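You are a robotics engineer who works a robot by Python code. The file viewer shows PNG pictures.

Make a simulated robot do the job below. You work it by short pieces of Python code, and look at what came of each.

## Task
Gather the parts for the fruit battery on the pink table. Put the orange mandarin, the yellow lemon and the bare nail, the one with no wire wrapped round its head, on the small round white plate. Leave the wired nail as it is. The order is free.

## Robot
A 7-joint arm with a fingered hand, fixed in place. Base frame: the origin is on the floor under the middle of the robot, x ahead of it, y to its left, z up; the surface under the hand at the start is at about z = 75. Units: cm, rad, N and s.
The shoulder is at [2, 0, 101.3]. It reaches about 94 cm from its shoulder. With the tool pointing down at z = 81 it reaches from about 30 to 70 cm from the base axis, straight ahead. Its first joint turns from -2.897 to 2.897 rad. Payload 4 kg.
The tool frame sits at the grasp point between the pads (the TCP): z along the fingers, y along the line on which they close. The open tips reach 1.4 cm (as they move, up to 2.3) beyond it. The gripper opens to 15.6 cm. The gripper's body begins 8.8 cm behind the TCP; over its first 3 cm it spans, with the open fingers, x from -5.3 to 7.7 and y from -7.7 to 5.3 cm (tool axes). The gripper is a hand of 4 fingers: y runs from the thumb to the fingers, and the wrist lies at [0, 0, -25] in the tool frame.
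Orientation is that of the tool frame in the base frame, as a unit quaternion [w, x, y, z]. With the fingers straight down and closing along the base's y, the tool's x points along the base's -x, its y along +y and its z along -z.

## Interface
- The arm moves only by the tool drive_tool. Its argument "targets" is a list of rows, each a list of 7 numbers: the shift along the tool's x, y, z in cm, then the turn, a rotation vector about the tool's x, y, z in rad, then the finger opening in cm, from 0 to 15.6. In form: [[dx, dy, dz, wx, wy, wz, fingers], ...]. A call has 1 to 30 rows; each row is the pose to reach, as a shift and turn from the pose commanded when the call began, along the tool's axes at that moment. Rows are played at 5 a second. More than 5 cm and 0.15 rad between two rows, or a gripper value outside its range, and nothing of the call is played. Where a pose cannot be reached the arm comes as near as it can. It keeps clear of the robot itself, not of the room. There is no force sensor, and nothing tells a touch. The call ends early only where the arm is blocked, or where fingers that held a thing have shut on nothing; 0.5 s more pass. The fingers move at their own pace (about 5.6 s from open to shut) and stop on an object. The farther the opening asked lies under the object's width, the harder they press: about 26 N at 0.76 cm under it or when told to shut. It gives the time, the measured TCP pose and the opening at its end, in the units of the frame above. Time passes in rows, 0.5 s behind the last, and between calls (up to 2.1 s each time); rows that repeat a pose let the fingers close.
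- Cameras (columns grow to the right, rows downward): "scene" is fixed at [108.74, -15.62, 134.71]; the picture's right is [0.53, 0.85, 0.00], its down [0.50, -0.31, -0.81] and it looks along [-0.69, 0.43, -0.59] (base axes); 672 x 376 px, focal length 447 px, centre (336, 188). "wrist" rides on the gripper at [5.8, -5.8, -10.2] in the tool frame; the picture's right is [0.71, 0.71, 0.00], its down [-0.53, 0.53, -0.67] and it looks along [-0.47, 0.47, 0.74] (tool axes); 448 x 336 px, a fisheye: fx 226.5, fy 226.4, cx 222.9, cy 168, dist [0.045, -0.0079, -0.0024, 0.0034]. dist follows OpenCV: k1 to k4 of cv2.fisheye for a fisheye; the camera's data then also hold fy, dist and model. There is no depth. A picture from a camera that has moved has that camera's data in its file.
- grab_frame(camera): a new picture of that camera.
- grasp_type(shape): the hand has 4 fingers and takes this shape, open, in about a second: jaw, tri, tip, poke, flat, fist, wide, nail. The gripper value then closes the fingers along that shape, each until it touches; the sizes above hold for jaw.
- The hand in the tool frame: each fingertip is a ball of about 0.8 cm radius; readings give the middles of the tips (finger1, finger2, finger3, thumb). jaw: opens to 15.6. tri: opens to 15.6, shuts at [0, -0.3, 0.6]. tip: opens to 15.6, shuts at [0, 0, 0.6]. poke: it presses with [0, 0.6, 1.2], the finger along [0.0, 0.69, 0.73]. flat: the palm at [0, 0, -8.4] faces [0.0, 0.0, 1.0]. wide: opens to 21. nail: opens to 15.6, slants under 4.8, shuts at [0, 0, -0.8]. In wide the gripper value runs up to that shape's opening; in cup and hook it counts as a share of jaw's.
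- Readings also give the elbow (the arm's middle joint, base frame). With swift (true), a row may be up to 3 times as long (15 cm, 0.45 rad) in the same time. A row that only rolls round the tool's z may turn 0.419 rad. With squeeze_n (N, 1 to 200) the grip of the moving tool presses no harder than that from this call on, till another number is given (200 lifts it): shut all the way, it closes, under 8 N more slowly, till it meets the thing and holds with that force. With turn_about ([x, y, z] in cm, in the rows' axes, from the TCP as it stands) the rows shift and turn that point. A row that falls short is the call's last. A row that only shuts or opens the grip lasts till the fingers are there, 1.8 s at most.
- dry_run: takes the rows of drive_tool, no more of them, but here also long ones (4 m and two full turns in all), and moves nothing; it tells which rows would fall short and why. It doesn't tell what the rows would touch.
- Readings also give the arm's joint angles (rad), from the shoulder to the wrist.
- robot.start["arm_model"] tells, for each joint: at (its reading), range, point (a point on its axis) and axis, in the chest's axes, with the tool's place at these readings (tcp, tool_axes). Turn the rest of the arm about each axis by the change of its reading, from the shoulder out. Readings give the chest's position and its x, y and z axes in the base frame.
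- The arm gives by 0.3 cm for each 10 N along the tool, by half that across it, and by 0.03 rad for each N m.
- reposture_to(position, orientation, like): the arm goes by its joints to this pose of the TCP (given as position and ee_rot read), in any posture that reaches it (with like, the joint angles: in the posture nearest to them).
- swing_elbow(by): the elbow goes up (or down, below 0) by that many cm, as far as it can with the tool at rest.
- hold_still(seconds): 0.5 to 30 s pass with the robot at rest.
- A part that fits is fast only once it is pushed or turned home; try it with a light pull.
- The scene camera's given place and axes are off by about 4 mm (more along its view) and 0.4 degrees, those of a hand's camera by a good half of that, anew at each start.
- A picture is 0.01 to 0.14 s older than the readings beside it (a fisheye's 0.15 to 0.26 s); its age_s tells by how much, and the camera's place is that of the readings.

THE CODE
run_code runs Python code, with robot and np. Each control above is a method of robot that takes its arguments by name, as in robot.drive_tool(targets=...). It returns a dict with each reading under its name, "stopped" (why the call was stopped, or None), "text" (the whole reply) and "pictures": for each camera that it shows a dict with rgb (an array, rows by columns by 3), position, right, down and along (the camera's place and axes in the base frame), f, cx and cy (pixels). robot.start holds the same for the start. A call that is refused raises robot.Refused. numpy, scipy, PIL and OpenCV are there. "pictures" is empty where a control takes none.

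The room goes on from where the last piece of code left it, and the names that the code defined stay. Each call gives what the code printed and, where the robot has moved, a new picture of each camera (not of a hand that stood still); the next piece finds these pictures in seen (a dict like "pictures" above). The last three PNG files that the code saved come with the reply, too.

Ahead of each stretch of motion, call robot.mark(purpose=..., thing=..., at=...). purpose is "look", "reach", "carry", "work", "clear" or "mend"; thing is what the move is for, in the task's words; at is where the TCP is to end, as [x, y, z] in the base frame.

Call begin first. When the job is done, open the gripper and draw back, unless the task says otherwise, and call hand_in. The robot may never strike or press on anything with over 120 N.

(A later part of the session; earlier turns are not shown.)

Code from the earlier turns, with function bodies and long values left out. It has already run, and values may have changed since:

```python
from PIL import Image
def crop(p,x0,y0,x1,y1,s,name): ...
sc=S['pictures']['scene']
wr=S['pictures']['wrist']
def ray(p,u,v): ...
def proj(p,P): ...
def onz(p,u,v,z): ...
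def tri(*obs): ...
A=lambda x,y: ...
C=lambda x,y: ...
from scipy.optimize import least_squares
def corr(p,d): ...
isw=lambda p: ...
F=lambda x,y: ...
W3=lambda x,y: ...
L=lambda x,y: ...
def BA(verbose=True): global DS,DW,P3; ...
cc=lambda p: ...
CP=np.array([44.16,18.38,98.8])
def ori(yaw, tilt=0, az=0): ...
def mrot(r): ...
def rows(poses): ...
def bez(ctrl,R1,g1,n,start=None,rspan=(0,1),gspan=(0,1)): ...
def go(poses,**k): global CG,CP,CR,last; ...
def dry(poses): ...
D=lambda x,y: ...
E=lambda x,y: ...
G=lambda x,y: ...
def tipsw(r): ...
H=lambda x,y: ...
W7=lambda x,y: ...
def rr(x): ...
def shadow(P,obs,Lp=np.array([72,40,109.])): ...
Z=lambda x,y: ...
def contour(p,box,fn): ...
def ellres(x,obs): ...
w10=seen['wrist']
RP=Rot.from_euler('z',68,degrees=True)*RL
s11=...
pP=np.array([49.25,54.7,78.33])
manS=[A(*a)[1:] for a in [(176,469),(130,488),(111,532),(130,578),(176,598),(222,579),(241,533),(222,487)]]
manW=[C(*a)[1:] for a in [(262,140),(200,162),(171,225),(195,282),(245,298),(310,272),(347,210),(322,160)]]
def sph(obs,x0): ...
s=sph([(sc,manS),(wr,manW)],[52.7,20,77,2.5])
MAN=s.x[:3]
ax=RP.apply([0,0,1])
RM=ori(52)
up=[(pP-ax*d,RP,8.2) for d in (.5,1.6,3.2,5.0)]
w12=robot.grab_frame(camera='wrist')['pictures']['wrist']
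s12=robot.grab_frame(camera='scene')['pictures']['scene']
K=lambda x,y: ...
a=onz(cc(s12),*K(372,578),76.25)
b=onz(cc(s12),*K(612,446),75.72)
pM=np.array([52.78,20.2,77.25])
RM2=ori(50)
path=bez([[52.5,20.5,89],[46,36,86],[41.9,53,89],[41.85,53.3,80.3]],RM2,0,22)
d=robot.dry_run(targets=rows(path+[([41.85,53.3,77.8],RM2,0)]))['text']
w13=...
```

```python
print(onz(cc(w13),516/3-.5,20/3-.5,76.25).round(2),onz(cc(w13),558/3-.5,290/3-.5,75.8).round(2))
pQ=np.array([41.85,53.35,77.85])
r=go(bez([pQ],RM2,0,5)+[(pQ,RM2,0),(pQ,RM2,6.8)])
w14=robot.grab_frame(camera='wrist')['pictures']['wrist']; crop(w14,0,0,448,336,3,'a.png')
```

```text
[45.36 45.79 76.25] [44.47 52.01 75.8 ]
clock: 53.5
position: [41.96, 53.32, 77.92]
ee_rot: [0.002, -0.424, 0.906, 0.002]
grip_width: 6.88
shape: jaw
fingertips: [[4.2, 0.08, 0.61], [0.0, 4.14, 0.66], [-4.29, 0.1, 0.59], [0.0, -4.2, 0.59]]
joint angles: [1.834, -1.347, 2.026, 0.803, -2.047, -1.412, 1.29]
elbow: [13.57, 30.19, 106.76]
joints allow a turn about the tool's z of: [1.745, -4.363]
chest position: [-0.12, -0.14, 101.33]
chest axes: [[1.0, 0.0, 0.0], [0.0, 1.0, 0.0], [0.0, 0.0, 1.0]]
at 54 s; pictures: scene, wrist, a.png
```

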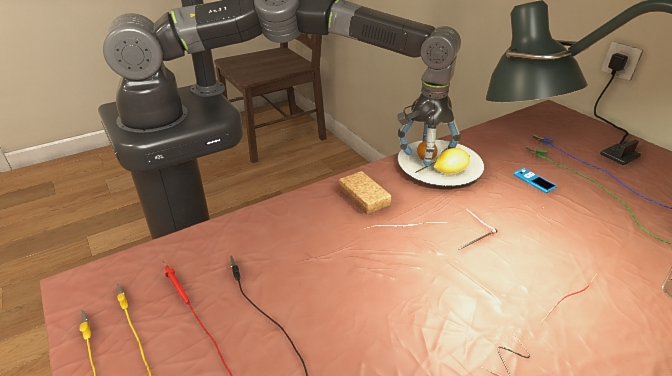

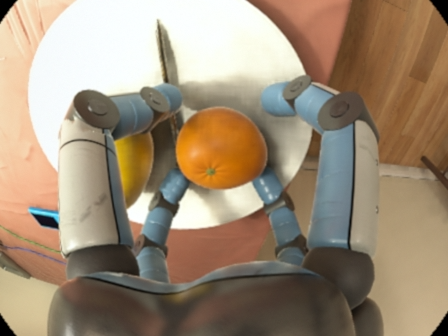

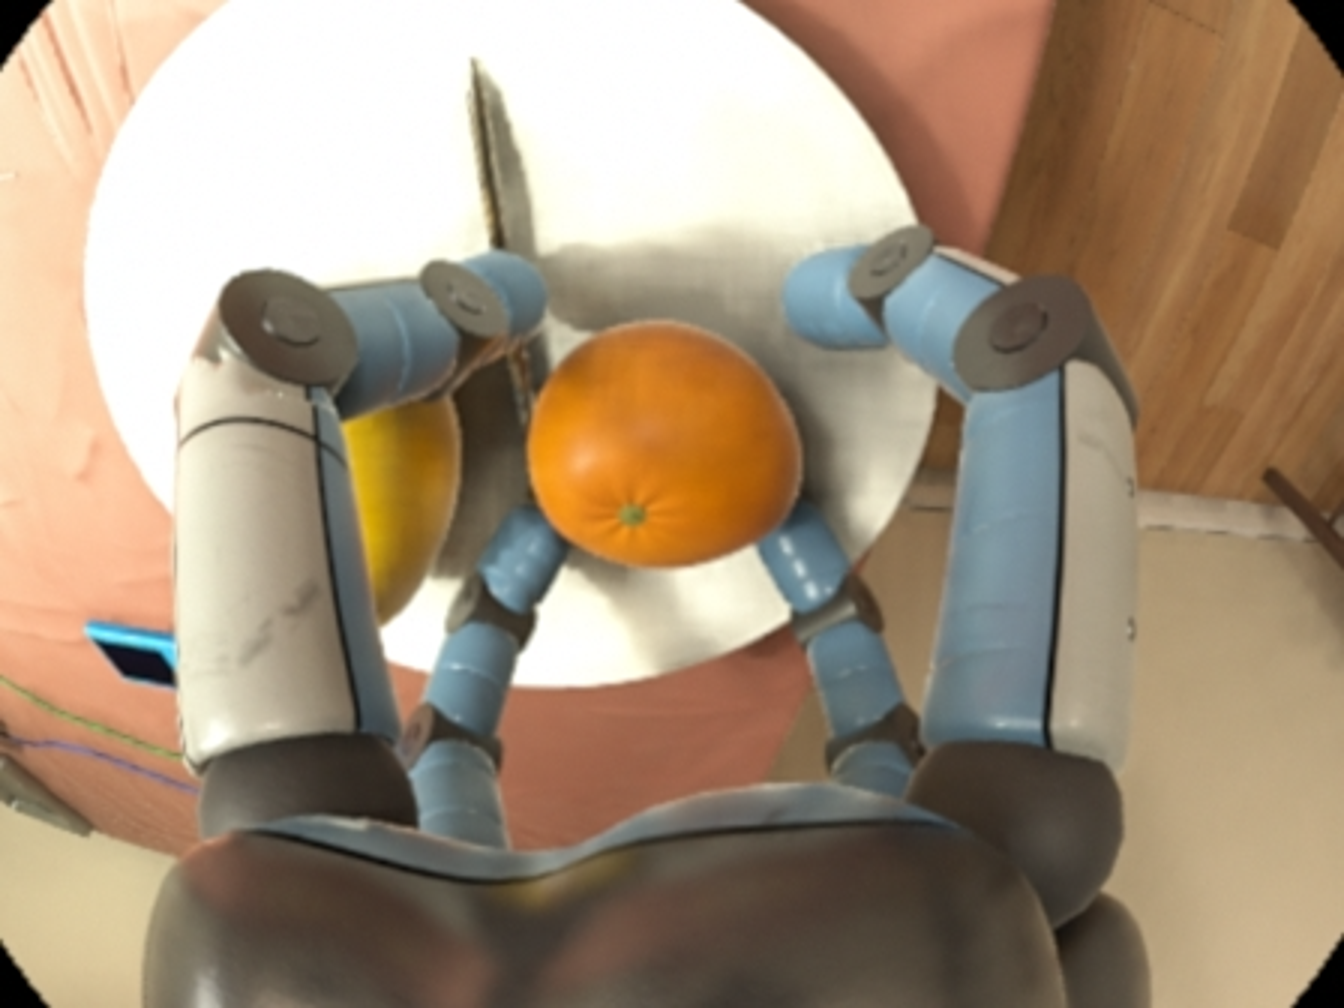

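```python
end=[41,43,95]
robot.mark(purpose='clear',thing='orange mandarin',at=end)
path=bez([[41.85,53.35,86],[41.85,53.35,92],end],RM2,12,15,gspan=(.35,1))
r=go(path)
w15=robot.grab_frame(camera='wrist')['pictures']['wrist']; s15=robot.grab_frame(camera='scene')['pictures']['scene']
crop(w15,100,60,320,230,5,'a.png'); crop(s15,375,115,500,205,10,'c.png')
Image.fromarray(np.clip(np.abs(s15['rgb'].astype(float)-sc['rgb'])*3,0,255).astype(np.uint8)).resize((1344,752)).save('b.png')
```

```text
clock: 57.3
position: [41.15, 43.01, 95.02]
ee_rot: [-0.001, -0.424, 0.906, 0.0]
grip_width: 12.03
shape: jaw
fingertips: [[6.78, -0.01, 0.67], [0.01, 6.79, 0.78], [-6.82, -0.03, 0.72], [0.03, -6.69, 0.75]]
joint angles: [1.669, -0.972, 1.873, 1.203, -2.232, -1.548, 1.068]
elbow: [8.13, 27.11, 118.93]
joints allow a turn about the tool's z of: [1.92, -4.189]
chest position: [-0.12, -0.14, 101.33]
chest axes: [[1.0, 0.0, 0.0], [0.0, 1.0, 0.0], [0.0, 0.0, 1.0]]
at 57 s; pictures: scene, wrist, a.png, c.png, b.png
```

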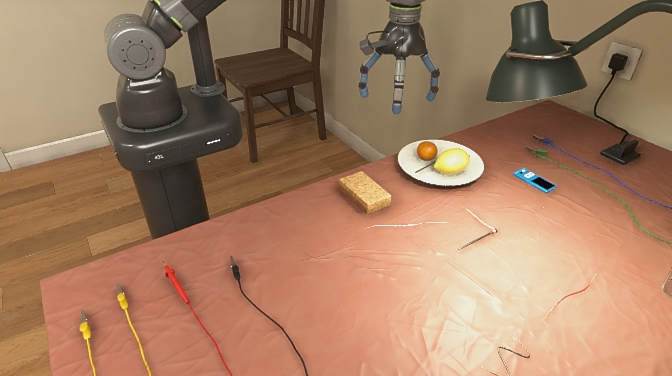

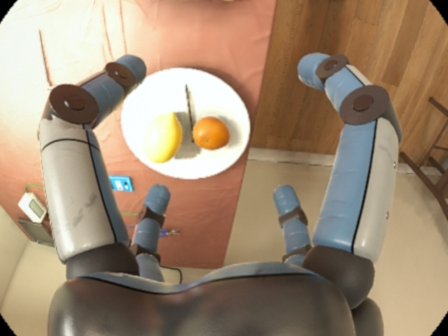

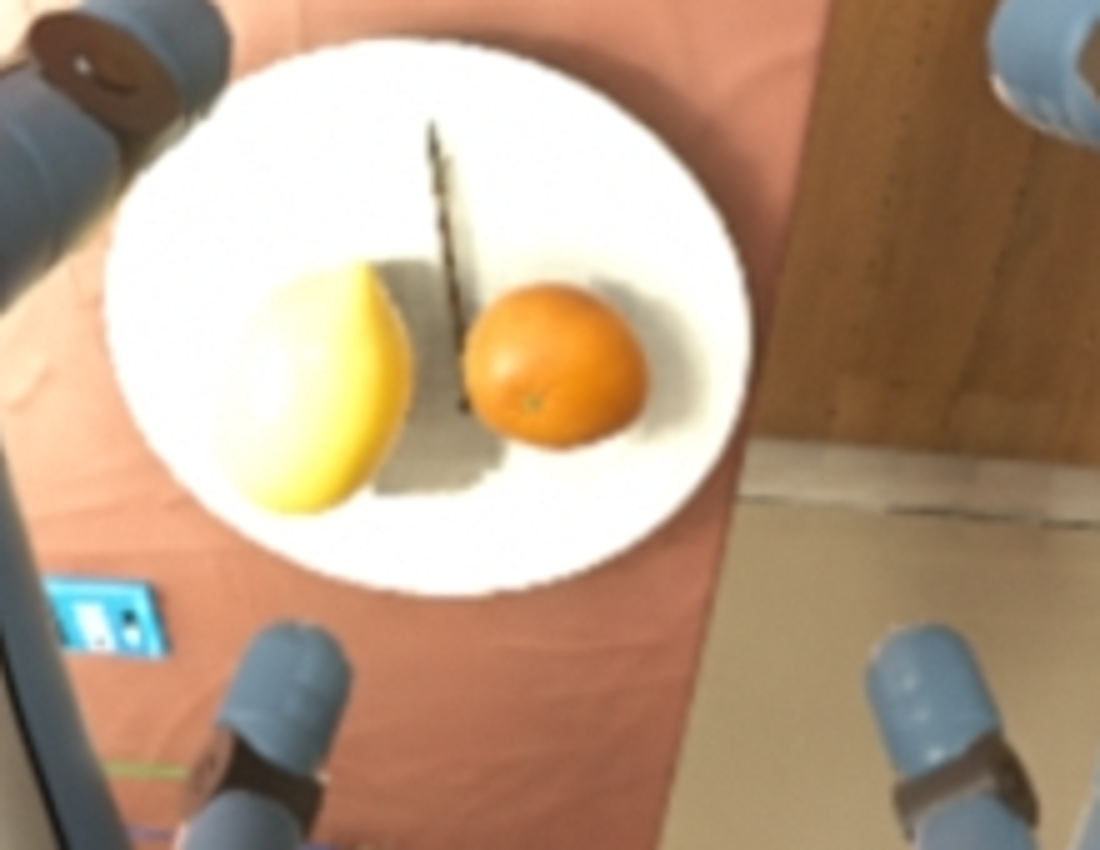

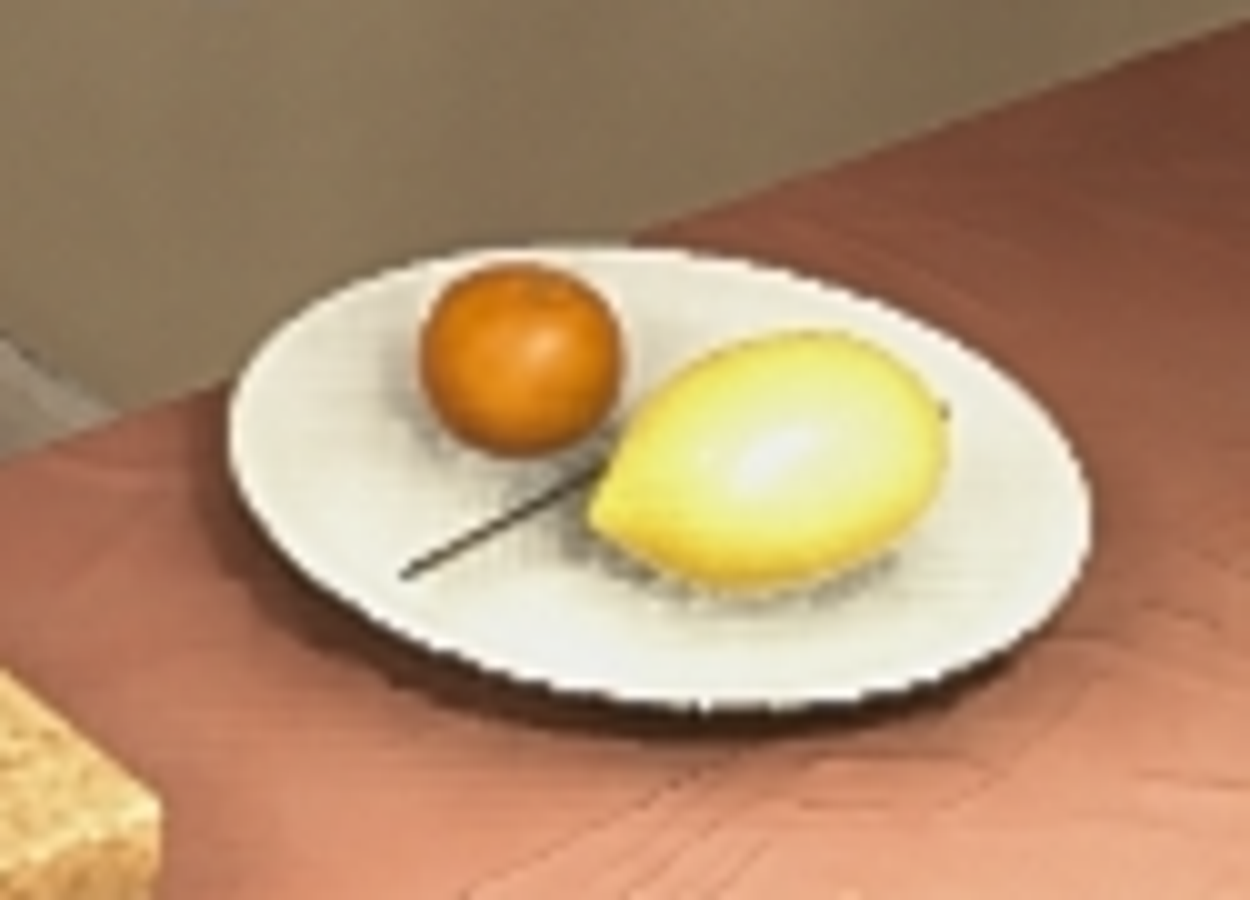

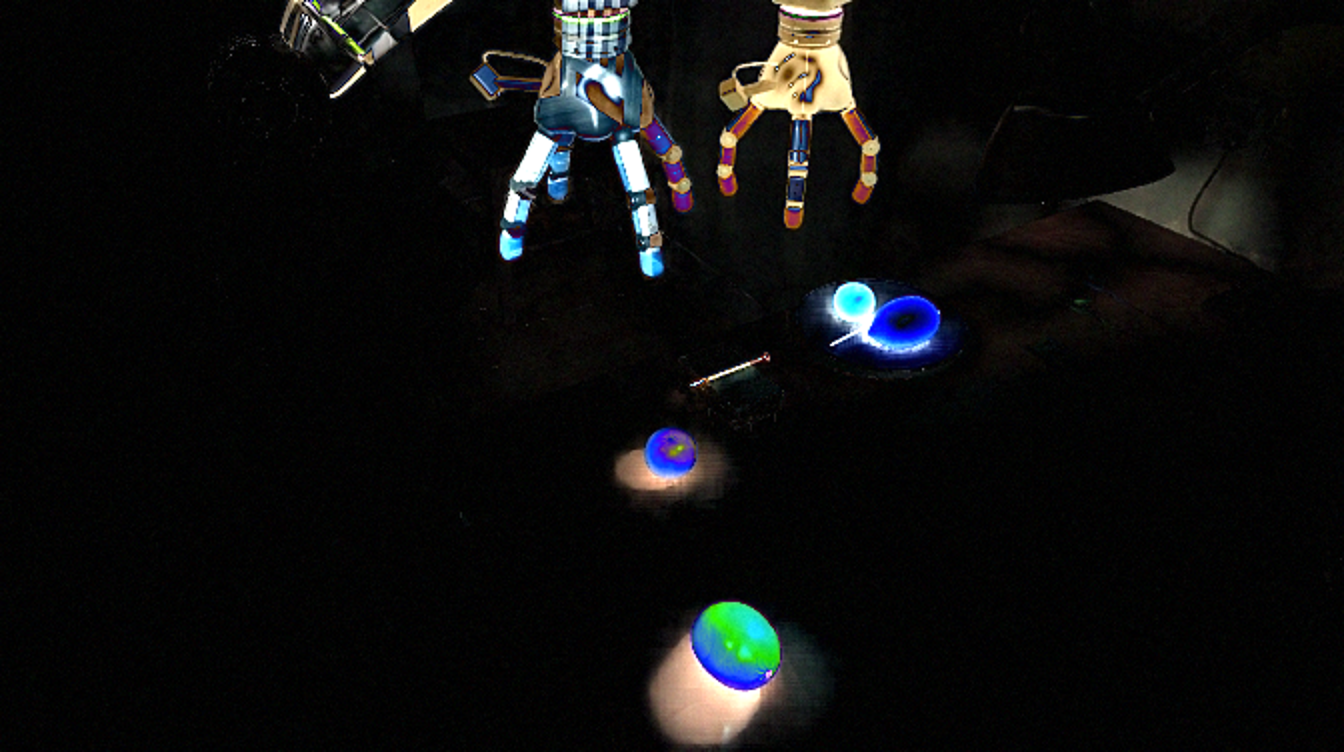

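Request:
hand_in()

```text
Handed in.
```

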